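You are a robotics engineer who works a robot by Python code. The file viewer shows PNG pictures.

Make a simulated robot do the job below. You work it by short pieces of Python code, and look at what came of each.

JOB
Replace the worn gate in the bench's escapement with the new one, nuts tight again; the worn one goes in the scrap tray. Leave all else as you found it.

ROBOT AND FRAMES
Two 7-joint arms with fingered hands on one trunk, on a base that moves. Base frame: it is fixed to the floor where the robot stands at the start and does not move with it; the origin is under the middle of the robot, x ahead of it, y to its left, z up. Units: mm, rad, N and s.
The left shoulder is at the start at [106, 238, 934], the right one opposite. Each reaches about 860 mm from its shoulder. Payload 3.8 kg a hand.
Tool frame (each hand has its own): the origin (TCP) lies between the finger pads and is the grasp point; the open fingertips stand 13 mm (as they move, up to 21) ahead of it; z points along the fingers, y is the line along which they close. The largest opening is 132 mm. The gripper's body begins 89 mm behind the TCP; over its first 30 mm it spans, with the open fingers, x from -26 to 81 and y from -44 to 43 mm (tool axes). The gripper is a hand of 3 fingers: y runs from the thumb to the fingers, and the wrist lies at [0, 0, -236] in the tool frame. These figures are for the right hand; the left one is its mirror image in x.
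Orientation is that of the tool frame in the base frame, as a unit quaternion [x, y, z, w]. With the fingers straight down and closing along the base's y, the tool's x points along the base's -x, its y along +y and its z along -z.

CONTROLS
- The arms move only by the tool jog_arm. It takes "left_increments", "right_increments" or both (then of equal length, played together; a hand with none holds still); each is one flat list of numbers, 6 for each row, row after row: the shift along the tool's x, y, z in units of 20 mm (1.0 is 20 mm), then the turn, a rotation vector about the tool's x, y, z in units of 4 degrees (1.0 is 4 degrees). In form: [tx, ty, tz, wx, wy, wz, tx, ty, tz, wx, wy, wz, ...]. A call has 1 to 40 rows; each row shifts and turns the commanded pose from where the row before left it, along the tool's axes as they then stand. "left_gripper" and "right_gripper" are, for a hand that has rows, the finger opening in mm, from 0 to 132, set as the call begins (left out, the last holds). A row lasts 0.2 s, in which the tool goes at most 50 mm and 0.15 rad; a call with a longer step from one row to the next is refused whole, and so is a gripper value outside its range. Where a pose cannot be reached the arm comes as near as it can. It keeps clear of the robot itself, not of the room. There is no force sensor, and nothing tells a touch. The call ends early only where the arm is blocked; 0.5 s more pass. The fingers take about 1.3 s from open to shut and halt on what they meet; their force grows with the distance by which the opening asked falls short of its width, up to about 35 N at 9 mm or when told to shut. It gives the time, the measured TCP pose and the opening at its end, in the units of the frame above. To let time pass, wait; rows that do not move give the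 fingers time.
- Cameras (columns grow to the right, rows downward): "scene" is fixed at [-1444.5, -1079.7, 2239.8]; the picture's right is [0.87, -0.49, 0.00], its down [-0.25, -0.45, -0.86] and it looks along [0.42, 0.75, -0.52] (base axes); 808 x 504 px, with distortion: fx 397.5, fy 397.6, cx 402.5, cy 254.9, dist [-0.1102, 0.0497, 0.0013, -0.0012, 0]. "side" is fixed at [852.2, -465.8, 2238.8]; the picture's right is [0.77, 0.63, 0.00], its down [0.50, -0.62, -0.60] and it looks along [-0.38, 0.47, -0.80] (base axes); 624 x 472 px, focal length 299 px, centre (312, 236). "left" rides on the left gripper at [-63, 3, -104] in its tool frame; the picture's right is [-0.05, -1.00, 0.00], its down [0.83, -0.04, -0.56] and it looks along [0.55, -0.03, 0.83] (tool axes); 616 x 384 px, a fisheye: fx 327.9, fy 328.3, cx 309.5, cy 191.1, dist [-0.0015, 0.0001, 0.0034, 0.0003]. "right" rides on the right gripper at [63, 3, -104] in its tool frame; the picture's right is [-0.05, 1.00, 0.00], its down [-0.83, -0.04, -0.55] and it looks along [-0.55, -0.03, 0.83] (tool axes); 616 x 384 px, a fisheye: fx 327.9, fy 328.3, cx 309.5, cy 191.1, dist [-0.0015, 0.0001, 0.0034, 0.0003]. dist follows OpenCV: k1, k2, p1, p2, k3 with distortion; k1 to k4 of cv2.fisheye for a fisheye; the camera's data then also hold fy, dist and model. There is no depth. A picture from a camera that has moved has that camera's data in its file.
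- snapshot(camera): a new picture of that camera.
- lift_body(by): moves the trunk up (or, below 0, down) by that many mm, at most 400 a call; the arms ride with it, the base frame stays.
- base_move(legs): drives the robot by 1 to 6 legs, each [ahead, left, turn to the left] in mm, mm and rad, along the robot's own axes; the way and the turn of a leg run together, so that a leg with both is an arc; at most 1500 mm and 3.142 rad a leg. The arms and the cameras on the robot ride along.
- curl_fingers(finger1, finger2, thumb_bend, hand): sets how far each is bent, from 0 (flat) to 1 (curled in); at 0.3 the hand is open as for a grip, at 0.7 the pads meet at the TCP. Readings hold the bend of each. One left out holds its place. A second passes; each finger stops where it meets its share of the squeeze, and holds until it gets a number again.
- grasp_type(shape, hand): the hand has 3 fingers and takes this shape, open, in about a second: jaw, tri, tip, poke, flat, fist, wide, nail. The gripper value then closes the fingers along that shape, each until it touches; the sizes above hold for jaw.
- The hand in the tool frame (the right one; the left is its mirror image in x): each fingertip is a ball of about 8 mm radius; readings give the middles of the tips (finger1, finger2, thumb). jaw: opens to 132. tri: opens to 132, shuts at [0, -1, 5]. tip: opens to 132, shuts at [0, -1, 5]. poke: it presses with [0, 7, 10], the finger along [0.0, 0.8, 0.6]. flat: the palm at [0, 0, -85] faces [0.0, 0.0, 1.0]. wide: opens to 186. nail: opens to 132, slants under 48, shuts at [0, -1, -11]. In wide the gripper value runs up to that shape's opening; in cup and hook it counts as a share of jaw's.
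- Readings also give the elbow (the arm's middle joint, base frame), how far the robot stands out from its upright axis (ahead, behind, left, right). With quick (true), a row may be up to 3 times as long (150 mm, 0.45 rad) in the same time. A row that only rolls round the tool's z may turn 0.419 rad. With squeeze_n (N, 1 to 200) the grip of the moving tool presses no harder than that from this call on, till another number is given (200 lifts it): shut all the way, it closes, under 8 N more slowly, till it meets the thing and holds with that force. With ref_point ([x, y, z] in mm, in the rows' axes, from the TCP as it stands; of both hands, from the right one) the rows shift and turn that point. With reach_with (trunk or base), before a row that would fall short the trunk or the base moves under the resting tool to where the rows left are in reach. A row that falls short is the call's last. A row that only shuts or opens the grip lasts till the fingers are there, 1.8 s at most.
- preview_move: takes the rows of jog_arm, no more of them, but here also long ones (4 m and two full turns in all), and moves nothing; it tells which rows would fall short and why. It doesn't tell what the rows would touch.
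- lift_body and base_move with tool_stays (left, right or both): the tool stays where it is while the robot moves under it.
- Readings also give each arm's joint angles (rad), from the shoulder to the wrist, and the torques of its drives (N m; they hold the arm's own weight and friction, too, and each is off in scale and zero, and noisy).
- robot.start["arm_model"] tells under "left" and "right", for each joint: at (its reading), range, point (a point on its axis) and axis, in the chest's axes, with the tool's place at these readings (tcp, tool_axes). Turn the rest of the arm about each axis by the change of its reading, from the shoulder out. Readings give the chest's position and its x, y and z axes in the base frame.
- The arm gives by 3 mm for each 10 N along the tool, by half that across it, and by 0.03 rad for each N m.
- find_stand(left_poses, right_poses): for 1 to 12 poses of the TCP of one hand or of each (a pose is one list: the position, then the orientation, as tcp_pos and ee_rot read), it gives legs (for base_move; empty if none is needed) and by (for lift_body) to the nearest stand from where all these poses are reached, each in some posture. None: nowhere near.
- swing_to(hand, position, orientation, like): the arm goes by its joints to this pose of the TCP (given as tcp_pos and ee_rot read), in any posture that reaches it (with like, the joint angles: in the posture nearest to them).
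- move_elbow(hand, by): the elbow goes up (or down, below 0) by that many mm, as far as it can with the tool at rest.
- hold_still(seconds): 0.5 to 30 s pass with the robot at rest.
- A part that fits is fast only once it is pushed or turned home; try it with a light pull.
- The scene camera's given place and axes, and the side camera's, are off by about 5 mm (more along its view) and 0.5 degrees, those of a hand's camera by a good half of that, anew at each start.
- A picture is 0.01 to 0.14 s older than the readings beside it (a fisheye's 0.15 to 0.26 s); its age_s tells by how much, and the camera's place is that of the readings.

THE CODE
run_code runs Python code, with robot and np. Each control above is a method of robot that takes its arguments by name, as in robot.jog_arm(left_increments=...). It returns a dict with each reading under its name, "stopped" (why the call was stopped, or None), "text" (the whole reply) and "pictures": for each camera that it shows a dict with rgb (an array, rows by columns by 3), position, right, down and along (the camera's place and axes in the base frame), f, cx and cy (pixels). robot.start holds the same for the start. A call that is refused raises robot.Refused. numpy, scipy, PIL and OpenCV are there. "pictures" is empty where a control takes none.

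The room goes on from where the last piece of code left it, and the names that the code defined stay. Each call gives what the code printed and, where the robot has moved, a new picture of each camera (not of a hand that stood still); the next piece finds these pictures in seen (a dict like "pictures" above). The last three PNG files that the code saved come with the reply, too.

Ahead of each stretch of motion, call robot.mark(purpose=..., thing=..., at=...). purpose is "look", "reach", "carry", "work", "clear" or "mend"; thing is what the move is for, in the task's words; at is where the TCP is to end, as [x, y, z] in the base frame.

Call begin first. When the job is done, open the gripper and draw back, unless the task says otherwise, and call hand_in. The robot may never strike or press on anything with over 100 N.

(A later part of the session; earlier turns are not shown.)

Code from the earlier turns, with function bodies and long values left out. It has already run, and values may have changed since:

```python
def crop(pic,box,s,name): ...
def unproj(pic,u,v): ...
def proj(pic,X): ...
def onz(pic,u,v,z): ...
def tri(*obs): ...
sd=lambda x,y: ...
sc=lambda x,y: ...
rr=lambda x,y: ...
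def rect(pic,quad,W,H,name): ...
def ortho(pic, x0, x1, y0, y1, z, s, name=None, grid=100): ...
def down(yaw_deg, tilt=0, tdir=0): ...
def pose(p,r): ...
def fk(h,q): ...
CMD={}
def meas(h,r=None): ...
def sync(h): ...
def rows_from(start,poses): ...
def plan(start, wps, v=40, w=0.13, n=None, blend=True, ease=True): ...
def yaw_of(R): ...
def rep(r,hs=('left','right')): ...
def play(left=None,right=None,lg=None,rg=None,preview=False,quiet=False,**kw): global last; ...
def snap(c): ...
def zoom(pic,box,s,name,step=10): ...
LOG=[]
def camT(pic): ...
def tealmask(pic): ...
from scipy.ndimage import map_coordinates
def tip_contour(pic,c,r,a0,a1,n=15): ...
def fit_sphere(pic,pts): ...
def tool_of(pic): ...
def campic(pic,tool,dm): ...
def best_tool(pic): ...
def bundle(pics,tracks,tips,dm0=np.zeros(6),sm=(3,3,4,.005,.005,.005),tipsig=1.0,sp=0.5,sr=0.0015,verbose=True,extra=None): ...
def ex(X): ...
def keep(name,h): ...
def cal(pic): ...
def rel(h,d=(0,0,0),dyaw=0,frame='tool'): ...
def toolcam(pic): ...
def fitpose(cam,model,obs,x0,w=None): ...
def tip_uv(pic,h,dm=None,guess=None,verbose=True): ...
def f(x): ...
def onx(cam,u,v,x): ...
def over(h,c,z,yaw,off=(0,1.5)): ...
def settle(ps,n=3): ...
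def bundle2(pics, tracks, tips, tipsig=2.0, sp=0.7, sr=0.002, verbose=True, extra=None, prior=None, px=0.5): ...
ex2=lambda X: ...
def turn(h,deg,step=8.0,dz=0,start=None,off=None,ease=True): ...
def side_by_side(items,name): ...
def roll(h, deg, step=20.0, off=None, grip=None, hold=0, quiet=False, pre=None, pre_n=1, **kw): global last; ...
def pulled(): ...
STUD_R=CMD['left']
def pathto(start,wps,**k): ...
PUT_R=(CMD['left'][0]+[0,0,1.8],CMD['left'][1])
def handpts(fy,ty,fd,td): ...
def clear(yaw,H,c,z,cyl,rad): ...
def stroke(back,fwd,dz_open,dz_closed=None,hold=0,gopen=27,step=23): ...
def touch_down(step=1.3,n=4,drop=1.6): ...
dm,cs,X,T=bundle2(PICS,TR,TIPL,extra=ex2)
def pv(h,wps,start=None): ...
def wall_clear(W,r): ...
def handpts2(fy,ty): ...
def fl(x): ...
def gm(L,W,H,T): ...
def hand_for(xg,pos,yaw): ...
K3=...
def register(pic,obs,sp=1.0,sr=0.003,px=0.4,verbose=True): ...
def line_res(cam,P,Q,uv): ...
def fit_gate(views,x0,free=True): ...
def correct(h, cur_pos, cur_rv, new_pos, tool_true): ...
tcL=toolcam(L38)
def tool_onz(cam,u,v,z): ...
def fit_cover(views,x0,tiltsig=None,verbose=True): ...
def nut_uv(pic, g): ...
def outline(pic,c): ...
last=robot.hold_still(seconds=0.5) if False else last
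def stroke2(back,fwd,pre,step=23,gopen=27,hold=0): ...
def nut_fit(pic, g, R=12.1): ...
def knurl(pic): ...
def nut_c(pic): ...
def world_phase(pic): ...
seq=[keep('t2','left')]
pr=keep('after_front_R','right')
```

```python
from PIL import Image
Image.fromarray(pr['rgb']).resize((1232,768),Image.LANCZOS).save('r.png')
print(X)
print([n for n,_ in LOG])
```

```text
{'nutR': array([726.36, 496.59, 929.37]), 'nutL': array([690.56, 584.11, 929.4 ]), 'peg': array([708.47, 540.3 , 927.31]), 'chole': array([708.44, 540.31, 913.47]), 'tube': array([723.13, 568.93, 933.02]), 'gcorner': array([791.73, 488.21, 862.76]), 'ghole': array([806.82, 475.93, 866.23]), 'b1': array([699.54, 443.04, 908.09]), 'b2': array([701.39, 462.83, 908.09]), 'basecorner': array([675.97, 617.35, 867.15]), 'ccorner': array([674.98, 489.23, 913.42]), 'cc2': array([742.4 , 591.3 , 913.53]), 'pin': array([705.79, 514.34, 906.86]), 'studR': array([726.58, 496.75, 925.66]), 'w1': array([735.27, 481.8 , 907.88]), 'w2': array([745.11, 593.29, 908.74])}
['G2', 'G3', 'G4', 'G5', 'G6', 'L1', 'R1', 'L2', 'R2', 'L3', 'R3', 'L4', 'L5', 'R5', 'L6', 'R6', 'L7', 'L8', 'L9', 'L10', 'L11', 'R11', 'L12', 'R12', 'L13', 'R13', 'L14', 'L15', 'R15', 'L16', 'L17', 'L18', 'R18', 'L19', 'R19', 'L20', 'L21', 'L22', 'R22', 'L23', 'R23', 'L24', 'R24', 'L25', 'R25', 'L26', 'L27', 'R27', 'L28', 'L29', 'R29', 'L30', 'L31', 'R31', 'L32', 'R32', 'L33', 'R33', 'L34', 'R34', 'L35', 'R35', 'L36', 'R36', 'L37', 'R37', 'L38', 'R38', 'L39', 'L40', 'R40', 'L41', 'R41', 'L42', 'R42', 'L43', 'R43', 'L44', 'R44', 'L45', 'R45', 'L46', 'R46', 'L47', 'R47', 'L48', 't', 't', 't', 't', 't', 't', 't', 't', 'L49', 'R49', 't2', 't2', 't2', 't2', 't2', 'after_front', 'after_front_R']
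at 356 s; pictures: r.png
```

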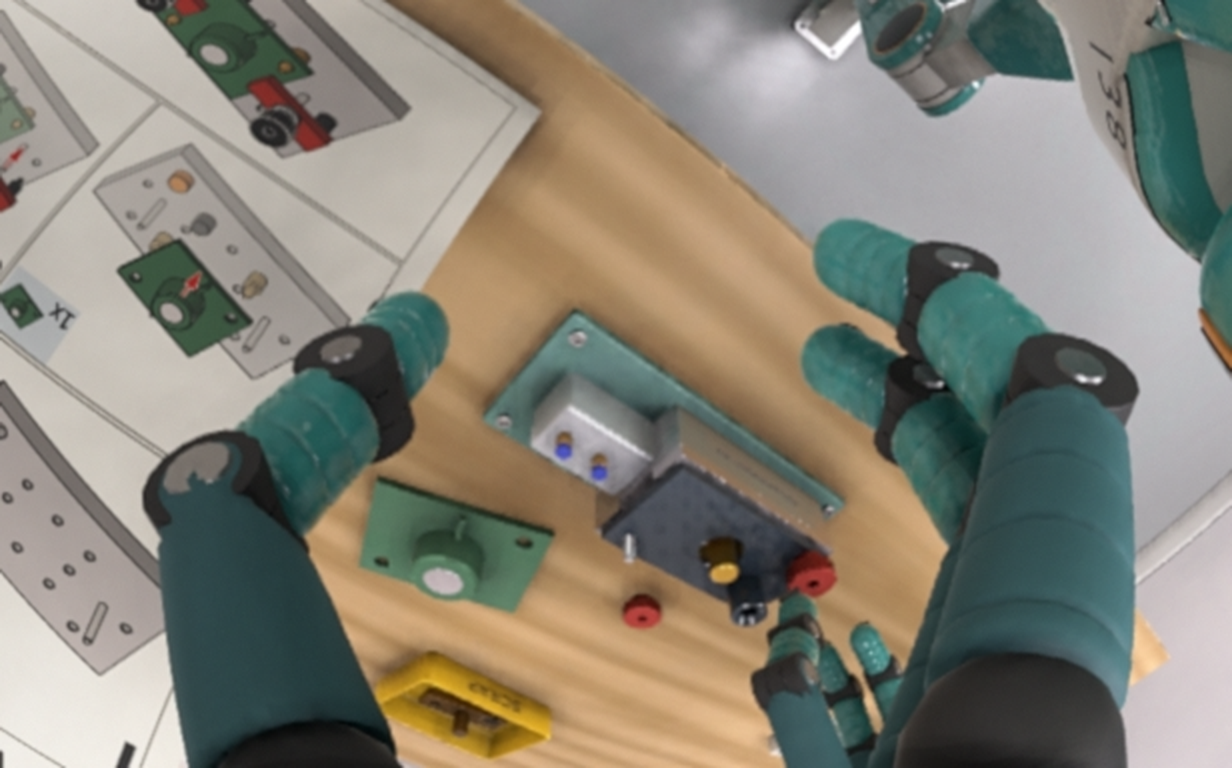

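```python
robot.mark(purpose='reach',thing='back nut',at=[820,571,876])
pre=(PUT_R[0]+[0,0,20],PUT_R[1])
ps=plan(CMD['left'],[(np.array([800,572,966.]),down(45)),(np.array([819.9,570.9,935.]),down(60)),pre],v=35)
play(left=ps,preview=True)
play(left=settle(ps),lg=28)
p=keep('L50','left')
uv=nut_c(p); print(uv)
zoom(p,(250,110,370,220),7,'z.png')
```

```text
every row is in reach
left fingertips at the last pose, as now bent (base frame): [[805.0, 593.0, 891.0], [793.0, 573.0, 891.0], [841.0, 558.0, 892.0]]
t 359.5 stopped None
left [818.9 571.8 897.6] yaw 59.3 z [ 0.  0. -1.] w 27.7 cmd-meas [ 1.01 -0.9  -1.3 ] [-0.16  0.04  0.67]
   q [1.922, 0.73, -1.365, 1.517, -1.492, 1.51, 0.75] tips [[-12.2, 22.1, 4.4], [11.6, 21.9, 5.0], [0.8, -22.9, 4.5]] elbow [707.6, 848.8, 1145.7] tq [16.12, 4.84, 6.37, -1.26, 0.05, 0.19, -0.2]
[310.52 178.26]
at 360 s; pictures: scene, left, side, z.png
```

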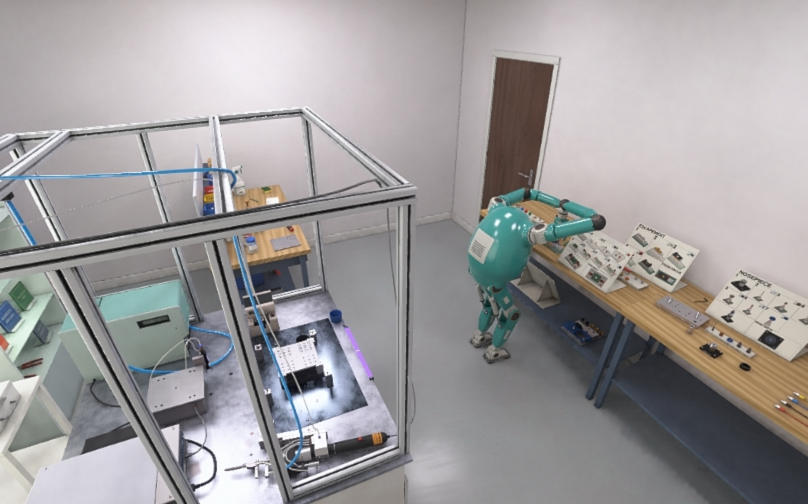

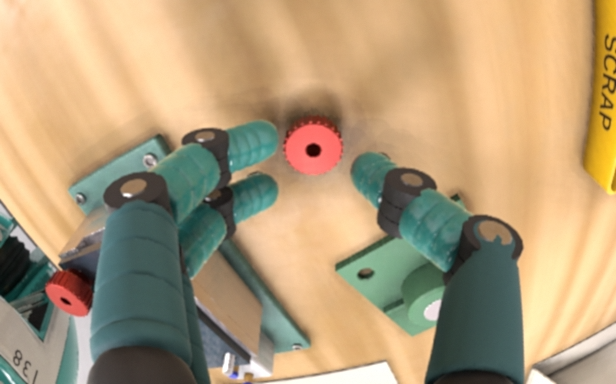

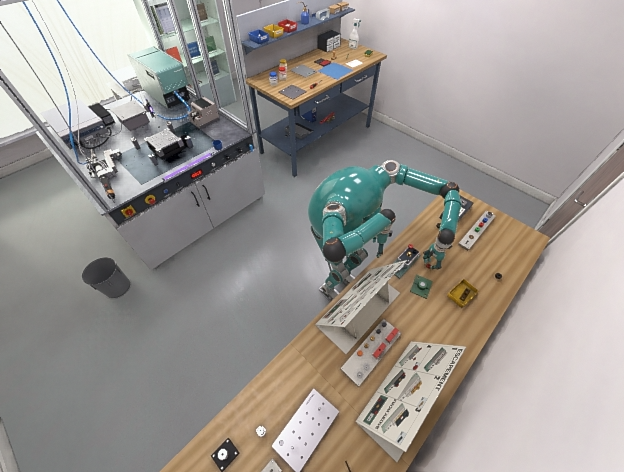

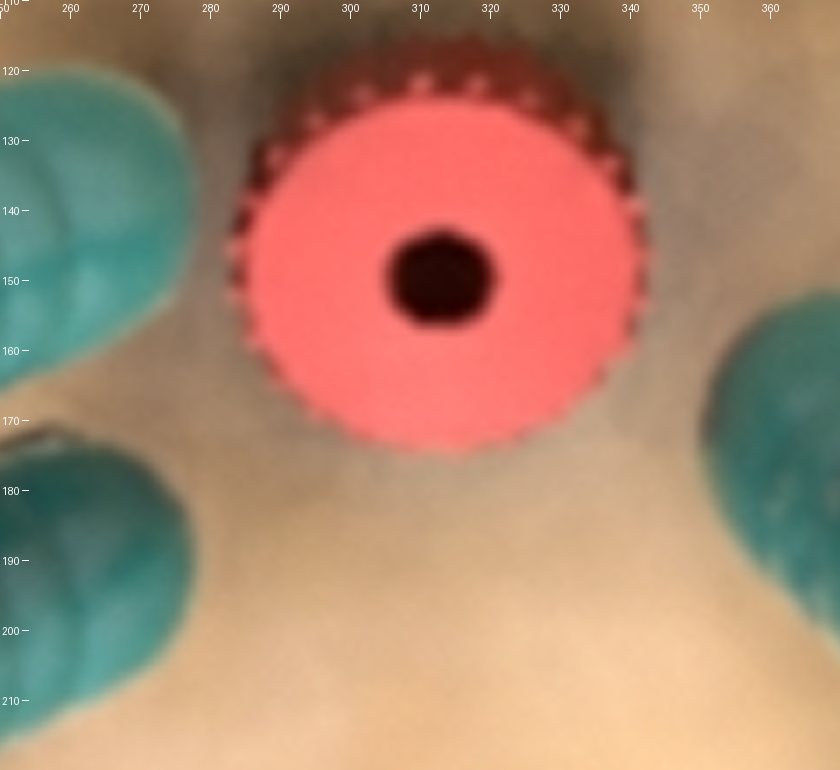

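```python
uv=nut_uv(p,(313,149.5)); print(uv)
bt=best_tool(p); print(bt[0], yaw_of(bt[1]))
for z in (20.5,21.5,22.5): print(tool_onz(tcL,*uv,z))
print(onz(cal(p),*uv,875.5))
# earlier pictures of this nut on the bench
for n,q in LOG:
    if n[0]=='L' and abs(q['cmd'][0][0]-820)<3 and abs(q['cmd'][0][1]-571)<30: print(n,q['cmd'][0],yaw_of(q['cmd'][1]),q['rd']['left_tcp_pos'],q['rd']['left_width'])
```

```text
[312.93 149.75]
[819.67 571.14 896.75] 59.6640221391013
[-0.54  0.31 20.5 ]
[-0.04  0.27 21.5 ]
[ 0.46  0.23 22.5 ]
[819.53 571.43 875.5 ]
L13 [819.91 570.9  886.  ] 59.99999999999999 [819.4, 569.2, 886.6] 17.1
L14 [819.91 570.9  875.8 ] 59.99999999999999 [821.0, 570.3, 877.1] 21.3
L50 [819.91 570.9  896.3 ] 59.99999999999999 [818.9, 571.8, 897.6] 27.7
at 360 s; pictures: none, as the robot has not moved
```

```python
g=rel('left',(-0.3,-1.8,20.0))
mid=rel('left',(-0.3,-1.8,8))
play(left=settle(plan(CMD['left'],[mid,g],v=10),1))
play(left=[CMD['left']]*1,lg=0)
play(left=[CMD['left']]*1,quiet=True)
p=keep('L51','left'); uv=nut_c(p); print(uv, [tool_onz(tcL,*uv,z) for z in (0,1,2)])
zoom(p,(250,120,370,230),7,'z.png')
```

```text
t 360.8 stopped None
left [822.7 571.9 877.5] yaw 59.2 z [ 0.  0. -1.] w 27.7 cmd-meas [-1.09 -1.64 -1.2 ] [0.   0.   0.77]
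   q [1.892, 0.716, -1.379, 1.504, -1.518, 1.482, 0.745] tips [[-12.2, 22.1, 4.4], [11.6, 21.9, 5.0], [0.8, -22.9, 4.5]] elbow [708.4, 849.4, 1137.9] tq [16.5, 4.2, 6.31, -1.21, 0.03, 0.18, -0.1]
t 362.1 stopped None
left [822.7 571.7 877.4] yaw 59.2 z [ 0.  0. -1.] w 18.4 cmd-meas [-1.09 -1.44 -1.1 ] [0.   0.   0.77]
   q [1.892, 0.716, -1.379, 1.504, -1.518, 1.482, 0.745] tips [[-11.8, 16.5, 5.2], [12.9, 15.4, 4.4], [0.0, -14.9, 2.1]] elbow [708.4, 849.4, 1137.9] tq [16.53, 4.81, 6.24, -0.95, 0.1, 0.21, -0.16]
[306.26 175.59] [array([0.19, 3.01, 0.  ]), array([0.79, 2.99, 1.  ]), array([1.39, 2.97, 2.  ])]
at 363 s; pictures: scene, left, side, z.png
```

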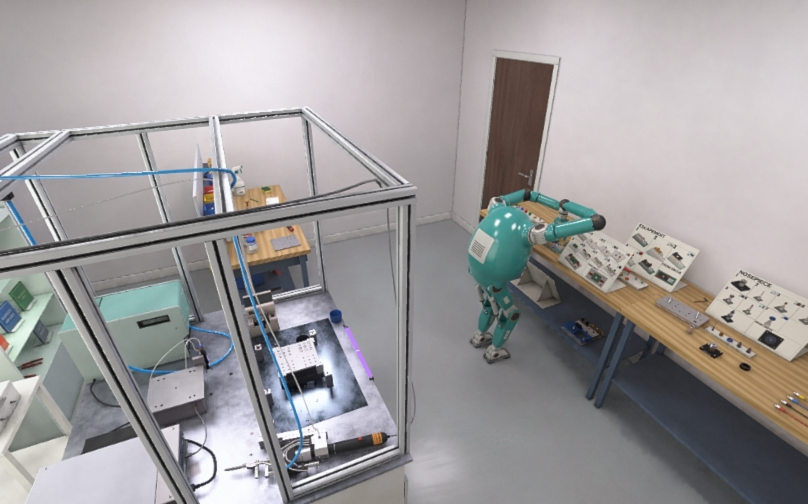

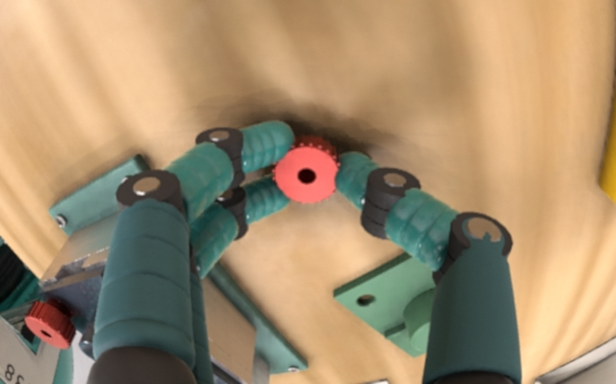

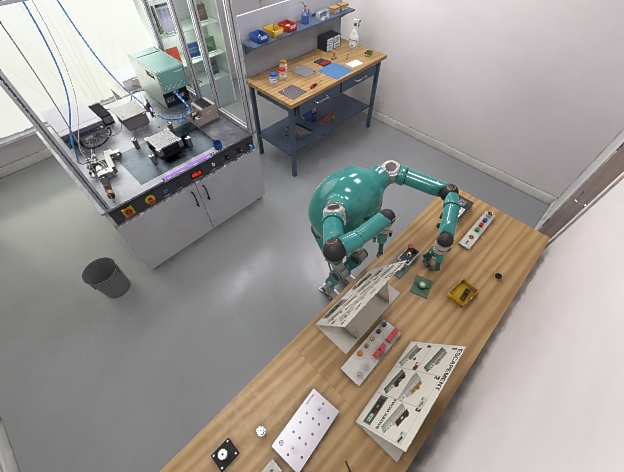

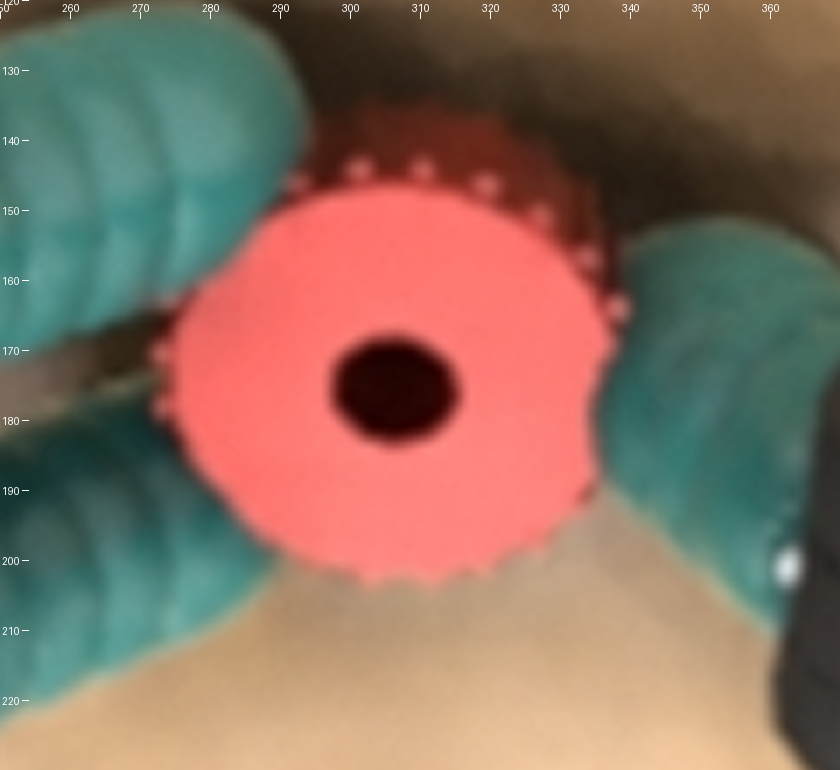

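```python
hov=over('left',(726.5,496.7),949,160,(0.4,2.9))
robot.mark(purpose='carry',thing='back nut',at=[float(v) for v in (hov[0][0],hov[0][1],933)])
p0=CMD['left'][0]
ps=plan(CMD['left'],[(p0+[0,0,30],down(62)),(np.array([805,555,956.]),down(90)),(hov[0]+[6,4,8],down(155)),hov],v=30,w=0.14)
play(left=ps,preview=True)
play(left=settle(ps))
p=keep('L52','left'); pr=keep('R52','right'); uv=nut_c(p); print(uv,[tool_onz(tcL,*uv,z) for z in (0,1,2)])
zoom(pr,(260,230,380,330),8,'zr.png'); zoom(p,(200,60,420,260),4.5,'z.png')
```

```text
every row is in reach
left fingertips at the last pose, as now bent (base frame): [[710.0, 490.0, 943.0], [732.0, 481.0, 943.0], [732.0, 514.0, 945.0]]
t 366.2 stopped None
left [726.2 501.3 947.3] yaw 159.7 z [ 0.  0. -1.] w 18.4 cmd-meas [ 0.92 -1.74  1.7 ] [-0.23  0.04  0.28]
   q [2.142, 0.625, -1.412, 1.682, -1.339, 1.491, 2.81] tips [[-11.8, 16.5, 5.2], [12.9, 15.4, 4.4], [0.0, -14.9, 2.1]] elbow [704.4, 799.1, 1201.0] tq [14.95, 5.38, 6.51, -2.08, 0.14, 0.19, -0.19]
[306.49 174.98] [array([-0.08,  2.93,  0.  ]), array([0.52, 2.91, 1.  ]), array([1.12, 2.89, 2.  ])]
at 366 s; pictures: scene, left, side, zr.png, z.png
```

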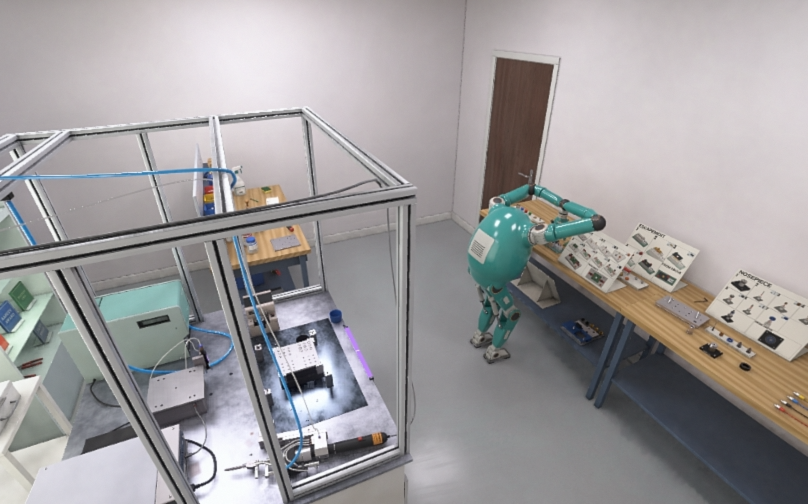

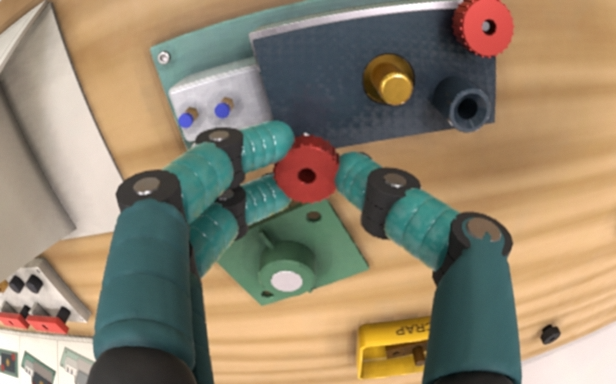

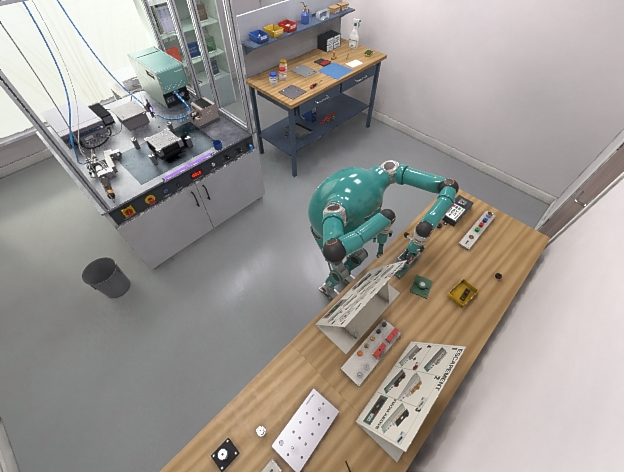

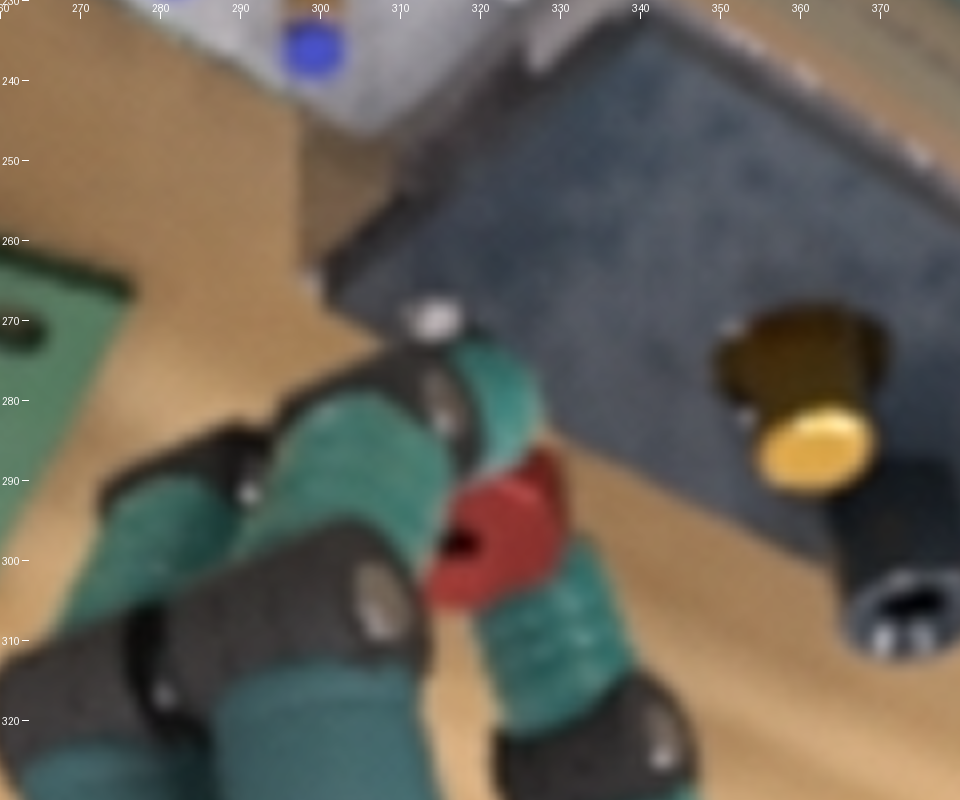

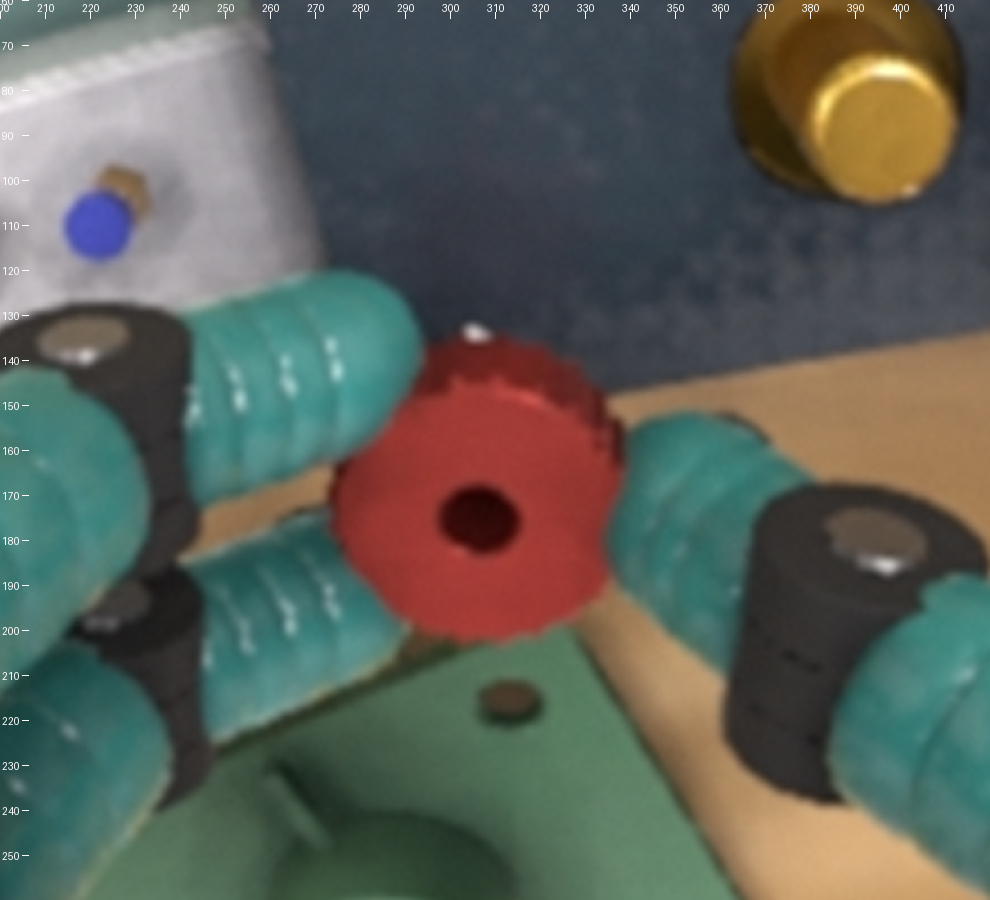

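```python
print(K3)
zoom(p,(140,20,300,150),7,'z.png'); zoom(p,(360,0,530,150),6,'z2.png'); zoom(pr,(230,150,440,320),5,'zr.png')
c=cal(p); cr=cal(pr)
for k in K3: print(k,proj(c,K3[k]).round(1),proj(cr,K3[k]).round(1))
for k in ['nutL','peg','tube']: print(k,proj(c,X[k]).round(1),proj(cr,X[k]).round(1))
```

```text
{'w1': array([735.2, 481.9, 908.4]), 'w2': array([745.1, 593.3, 908.6]), 'w3': array([682.3, 598.5, 908.6]), 'studR': array([726.58, 496.75, 925.66]), 'b1': array([699.54, 443.04, 908.09]), 'b2': array([701.39, 462.83, 908.09]), 'basecorner': array([675.97, 617.35, 867.15]), 'ghole': array([806.82, 475.93, 866.23]), 'screw': array([683.39, 608.78, 869.5 ])}
w1 [[283.3 158. ]] [[297.5 266.3]]
w2 [[493.6 121.3]] [[374.4 306.4]]
w3 [[490.1  -0.9]] [[416.4 277.4]]
studR [[306.2 150.7]] [[315.  280.3]]
b1 [[185.7 119.1]] [[282.4 226.6]]
b2 [[222.2 109.2]] [[299.9 237.2]]
basecorner [[480.4 -18.1]] [[422.6 253.3]]
ghole [[312.7 216.5]] [[262.4 271.6]]
screw [[472.1  -4.3]] [[413.9 255.9]]
nutL [[488.6  25.3]] [[405.9 292.6]]
peg [[396.3  86.4]] [[362.2 287. ]]
tube [[469.6 108.6]] [[374.4 307.7]]
at 366 s; pictures: z.png, z2.png, zr.png
```

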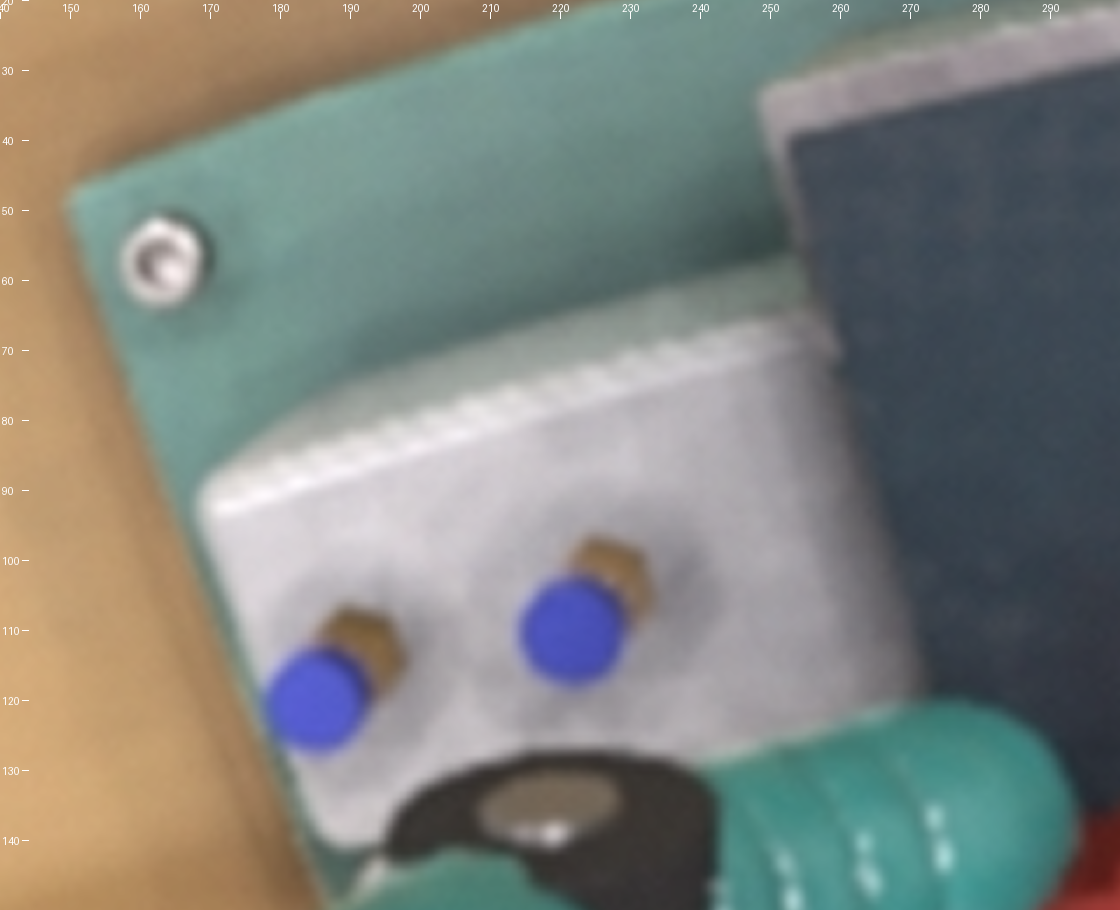

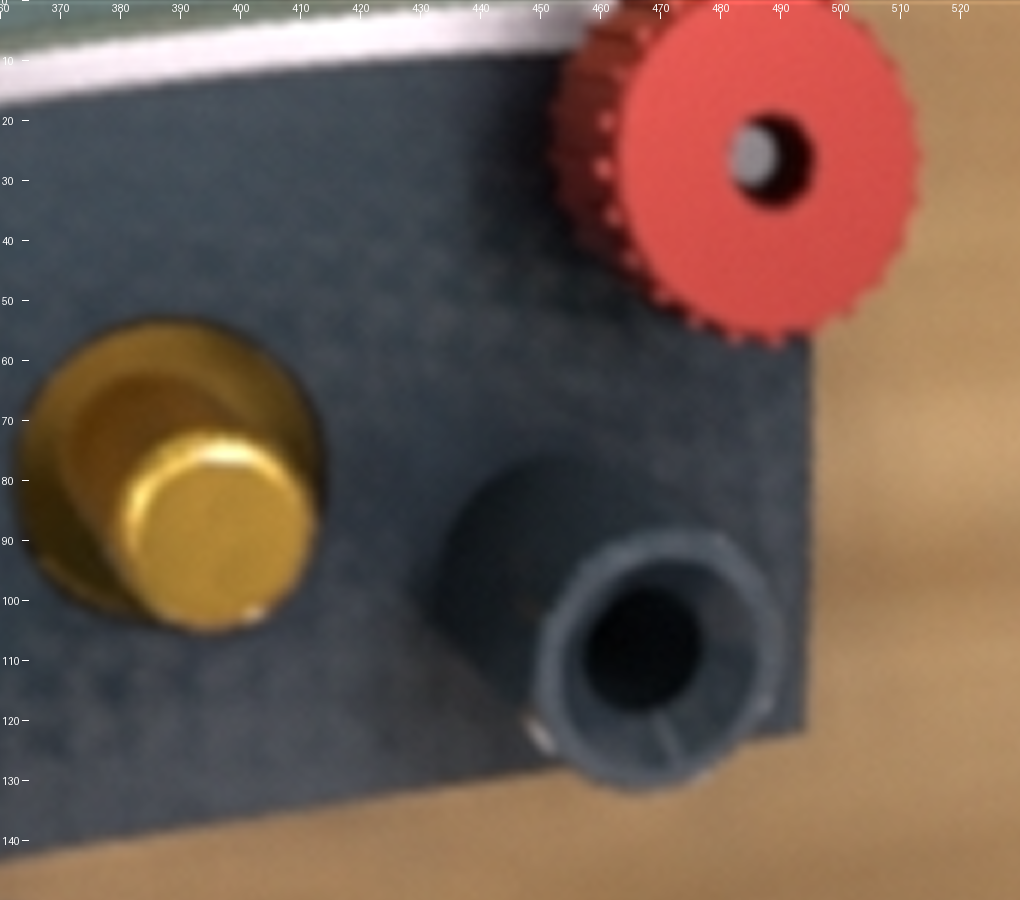

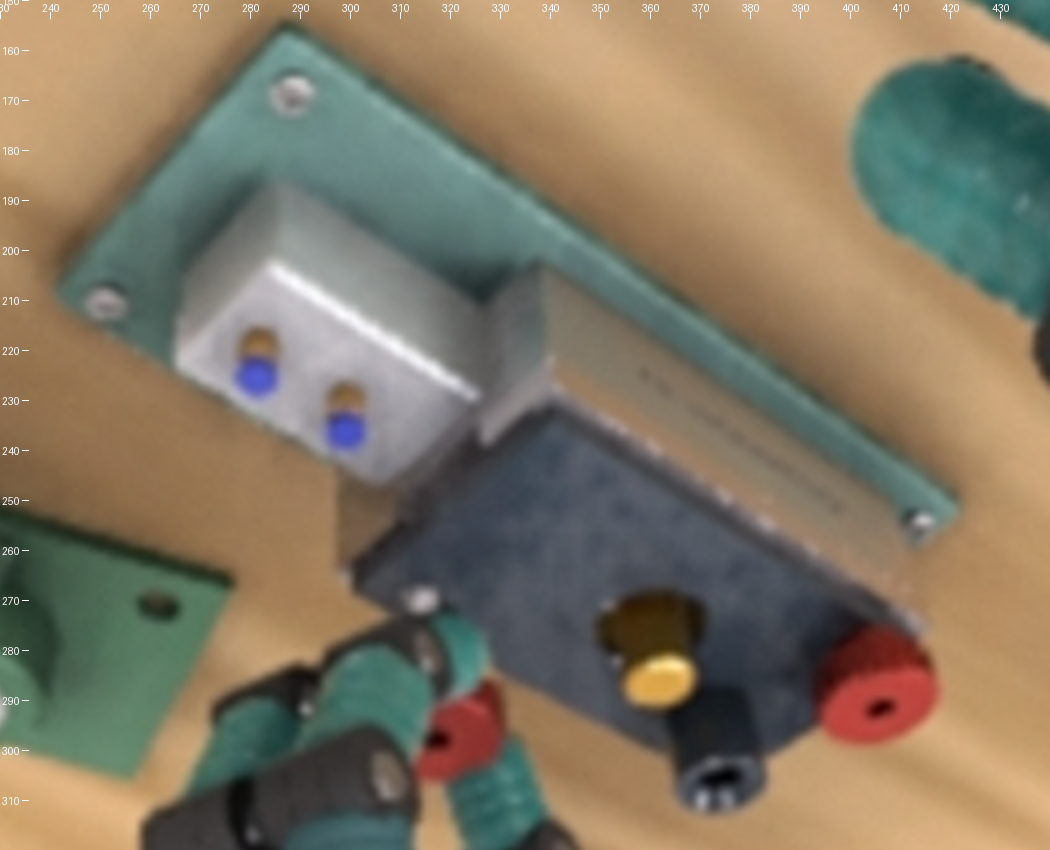

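```python
K3['nutL']=X['nutL']; K3['tube']=X['tube']
cl,tl=register(p,{'b1':(185.2,119.9),'b2':(221.7,110.2),'nutL':(488.6,26.8),'ghole':(313.2,216.0),'tube':(469.7,110.3)})
crr,tr=register(pr,{'b1':(281.3,225.4),'b2':(299.1,236.2),'basecorner':(422.5,252),'nutL':(405.8,291.4),'ghole':(261.7,271.2),'screw':(413.8,254.6)})
print(tri((cl,306.4,175.3),(crr,317.4,297.8)))
print(tl[0]+tl[1].apply(tool_onz(tcL,306.4,175.3,1)), tl[0], CMD['left'][0], yaw_of(tl[1]), tl[1].apply([0,0,1]))
print(proj(cl,[726.58,496.75,913.5]),proj(crr,[726.58,496.75,913.5]))
for d in (3,): print(proj(cl,np.array([726.58,496.75,913.5])-d*np.array([np.cos(np.radians(-20)),np.sin(np.radians(-20)),0])))
```

```text
reg [-0.52  0.37 -0.2 ] [-0.18 -0.24 -0.01] [ 0.3  0.1  0.2 -0.1  0.2 -0.2 -0.6  0.6 -0.3 -0.3]
reg [ 0.65  1.31 -0.11] [ 0.12  0.02 -0.12] [ 0.2  0.1  0.1 -0.1 -0.2  0.1 -0.1  0.1  0.1 -0.3 -0.1  0.1]
(array([724.3, 497.9, 949.1]), [0.2, 0.2])
[725.88 497.35 946.7 ] [726.27 500.34 947.7 ] [727.12 499.56 949.  ] 159.8236547589092 [ 0. -0. -1.]
[[306.02 140.07]] [[314.31 269.95]]
[[306.29 134.23]]
at 366 s; pictures: none, as the robot has not moved
```

```python
print(pulled())
a=rel('left',(0.6,-0.5,-2.5),frame='base'); b=(a[0]+[0,0,-9],a[1])
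play(left=settle(plan(CMD['left'],[a,b],v=3.5,blend=False),2)); print(pulled())
p=keep('L53','left'); pr=keep('R53','right'); uv=nut_c(p); print(uv,[tool_onz(tcL,*uv,z) for z in (0,1,2)])
zoom(pr,(260,230,380,330),8,'zr.png'); zoom(p,(250,110,370,220),7,'z.png')
```

```text
(np.float64(1.7000000000000455), 21.46)
t 367.7 stopped None
left [727.6 498.7 938.5] yaw 159.7 z [ 0.  0. -1.] w 18.4 cmd-meas [ 0.12  0.36 -1.  ] [-0.23  0.04  0.28]
   q [2.124, 0.616, -1.424, 1.682, -1.356, 1.475, 2.81] tips [[-11.8, 16.5, 5.2], [12.9, 15.4, 4.4], [0.0, -14.9, 2.1]] elbow [700.5, 796.3, 1196.3] tq [15.23, 5.48, 5.93, -1.6, 0.15, 0.56, -0.16]
(np.float64(-1.0), 21.16)
[306.77 175.12] [array([-0.02,  2.83,  0.  ]), array([0.58, 2.81, 1.  ]), array([1.17, 2.78, 2.  ])]
at 368 s; pictures: scene, left, side, zr.png, z.png
```

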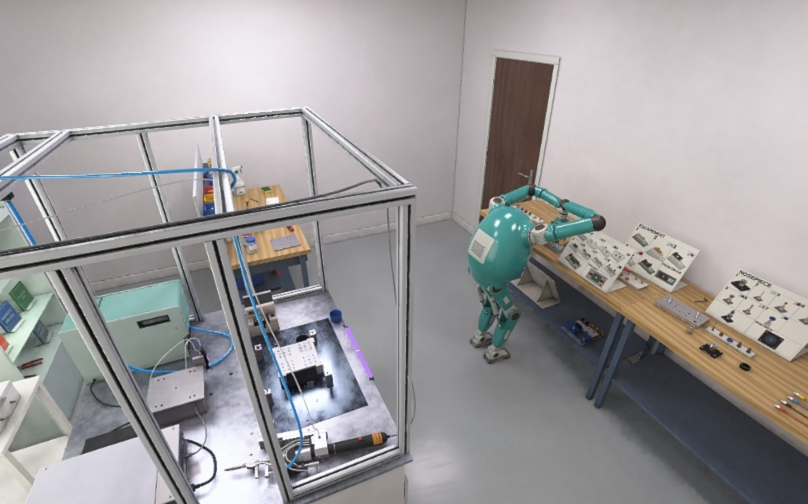

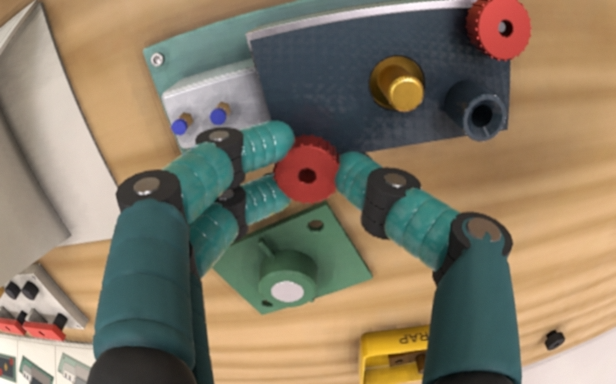

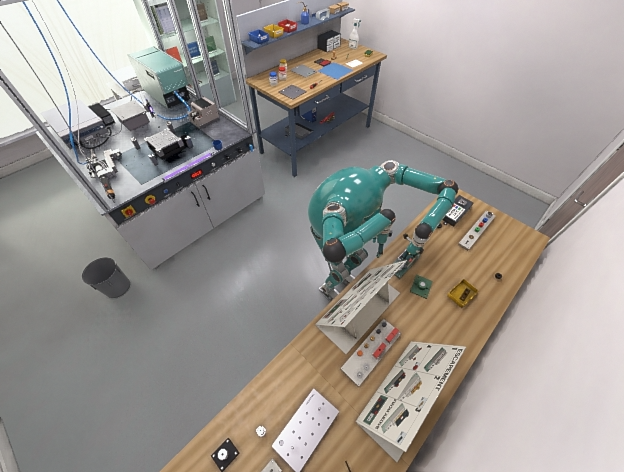

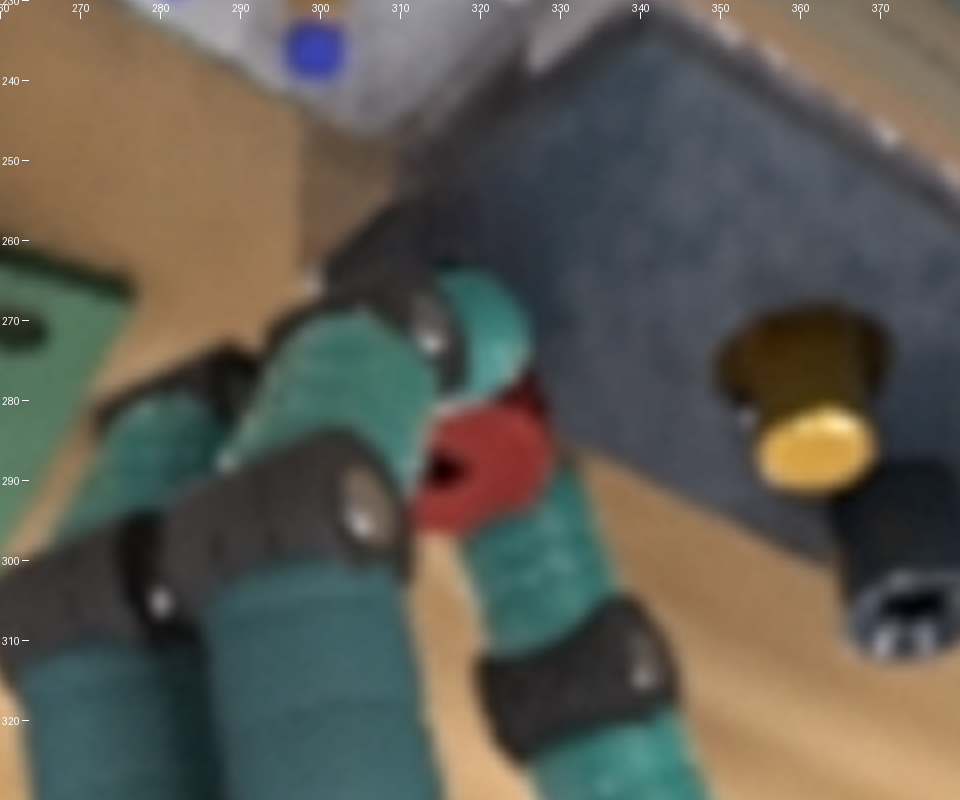

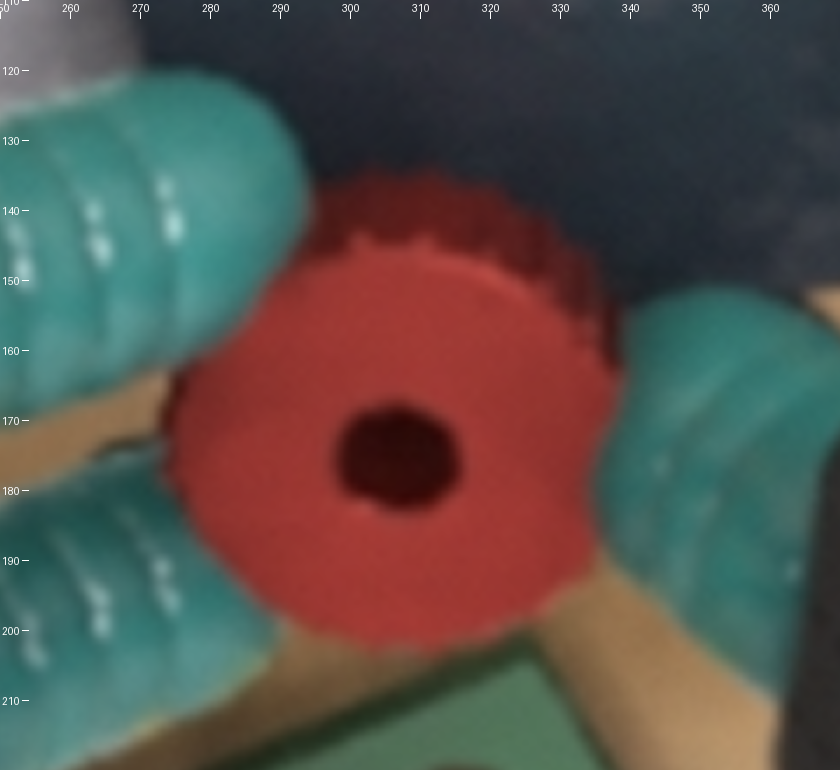

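```python
print(tri((register(p,{'b1':(179.6,127.0),'b2':(217.4,116.8),'nutL':(505.6,28.0)},verbose=True)[0],306.8,175.1),(crr,315.4,288.7)))
play(left=[rel('left',(0,0,2.5))],quiet=True); print(CMD['left'][0],last['left_tcp_pos'],pulled(),last['left_joint torques'])
print(touch_down(step=1.3,n=3,drop=1.6), last['left_joint torques'])
p=keep('L54','left'); pr=keep('R54','right'); uv=nut_c(p); print(uv)
zoom(pr,(260,230,380,330),8,'zr.png'); zoom(p,(250,110,370,220),7,'z.png')
```

```text
reg [-0.22  0.05 -1.31] [-0.05 -0.02 -0.01] [-0.4  0.1  0.5 -0.2 -0.1  0. ]
(array([725.1, 496.7, 938.2]), [0.1, 0.1])
[727.72 499.06 935.  ] [727.0, 499.9, 933.1] (np.float64(1.8999999999999773), 19.94) [14.63, 5.48, 5.31, -1.53, -0.04, 0.81, -0.15]
933.7 [727.0, 499.0, 932.8] 0.9 19.5
932.4 [727.2, 498.9, 932.6] -0.2 18.8
931.1 [727.1, 498.7, 932.4] -1.3 18.4
False [13.75, 4.38, 4.69, -1.72, 0.05, 0.56, -0.14]
[307.97 175.43]
at 369 s; pictures: scene, left, side, zr.png, z.png
```

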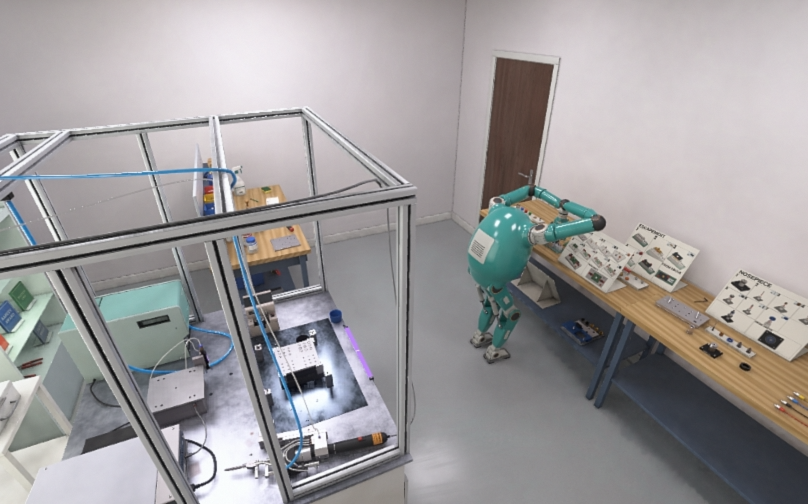

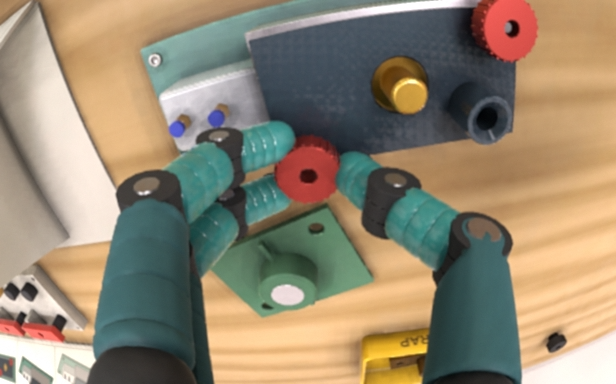

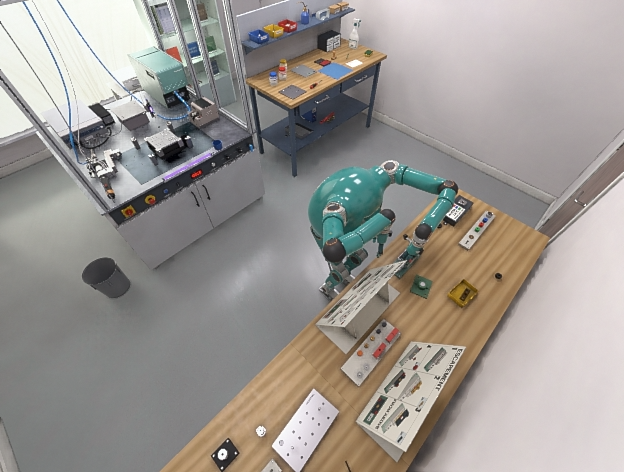

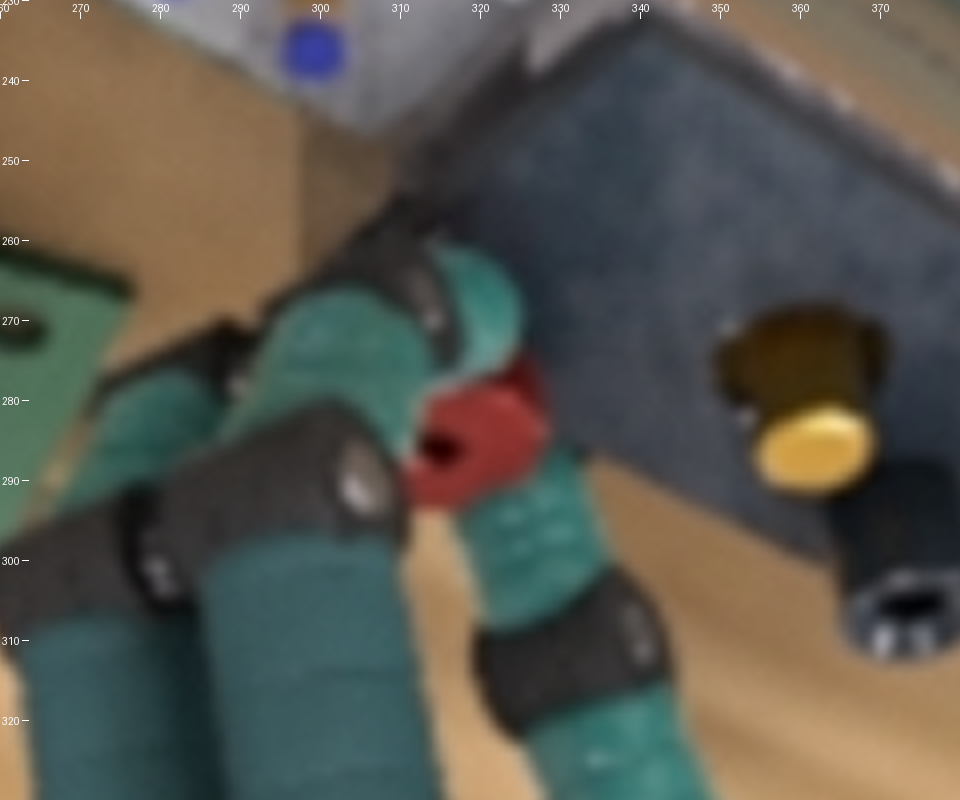

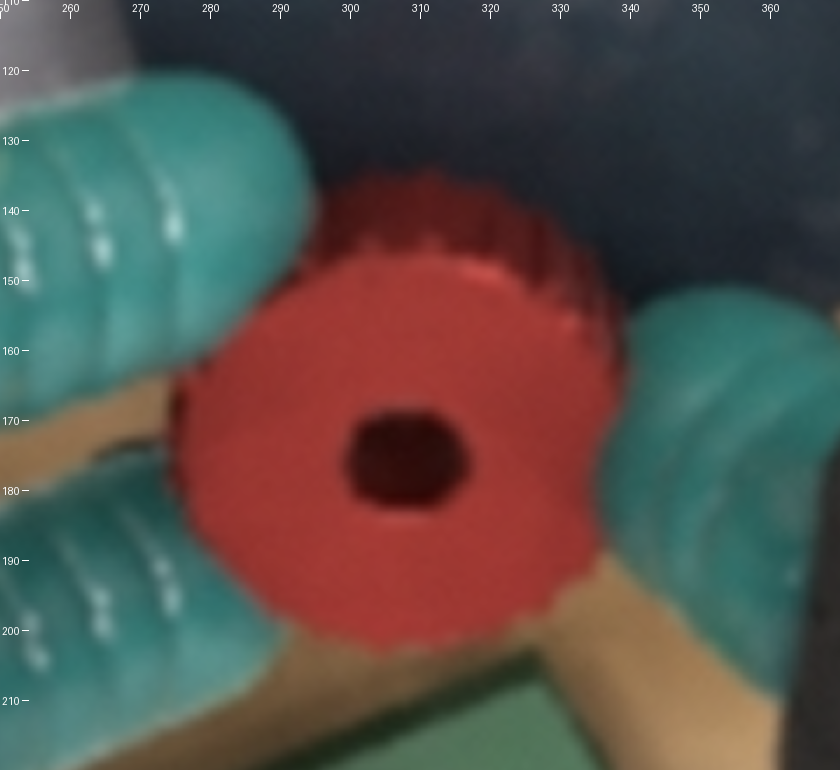

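```python
robot.mark(purpose='work',thing='back nut',at=[726.8,497,928])
r=roll('left',-320,step=20,hold=1); print(pulled())
p=keep('L55','left'); pr=keep('R55','right'); uv=nut_c(p); print(uv)
zoom(pr,(260,230,380,330),8,'zr.png'); zoom(p,(250,110,370,220),7,'z.png')
```

```text
t 373.2 stopped None
left [725.9 498.9 931.8] yaw -160.2 z [ 0. -0. -1.] w 18.3 cmd-meas [ 0.31  0.16 -0.7 ] [0.23 0.04 0.19]
   q [1.953, 0.578, -1.218, 1.691, -1.508, 1.639, -2.74] tips [[-12.4, 14.9, 4.4], [12.0, 14.9, 3.8], [-0.2, -15.3, 2.8]] elbow [713.0, 798.7, 1144.2] tq [12.99, 5.01, 4.66, -0.6, 0.61, 1.04, -0.19]
(np.float64(-0.6999999999998181), 17.65)
[308.77 175.87]
at 373 s; pictures: scene, left, side, zr.png, z.png
```

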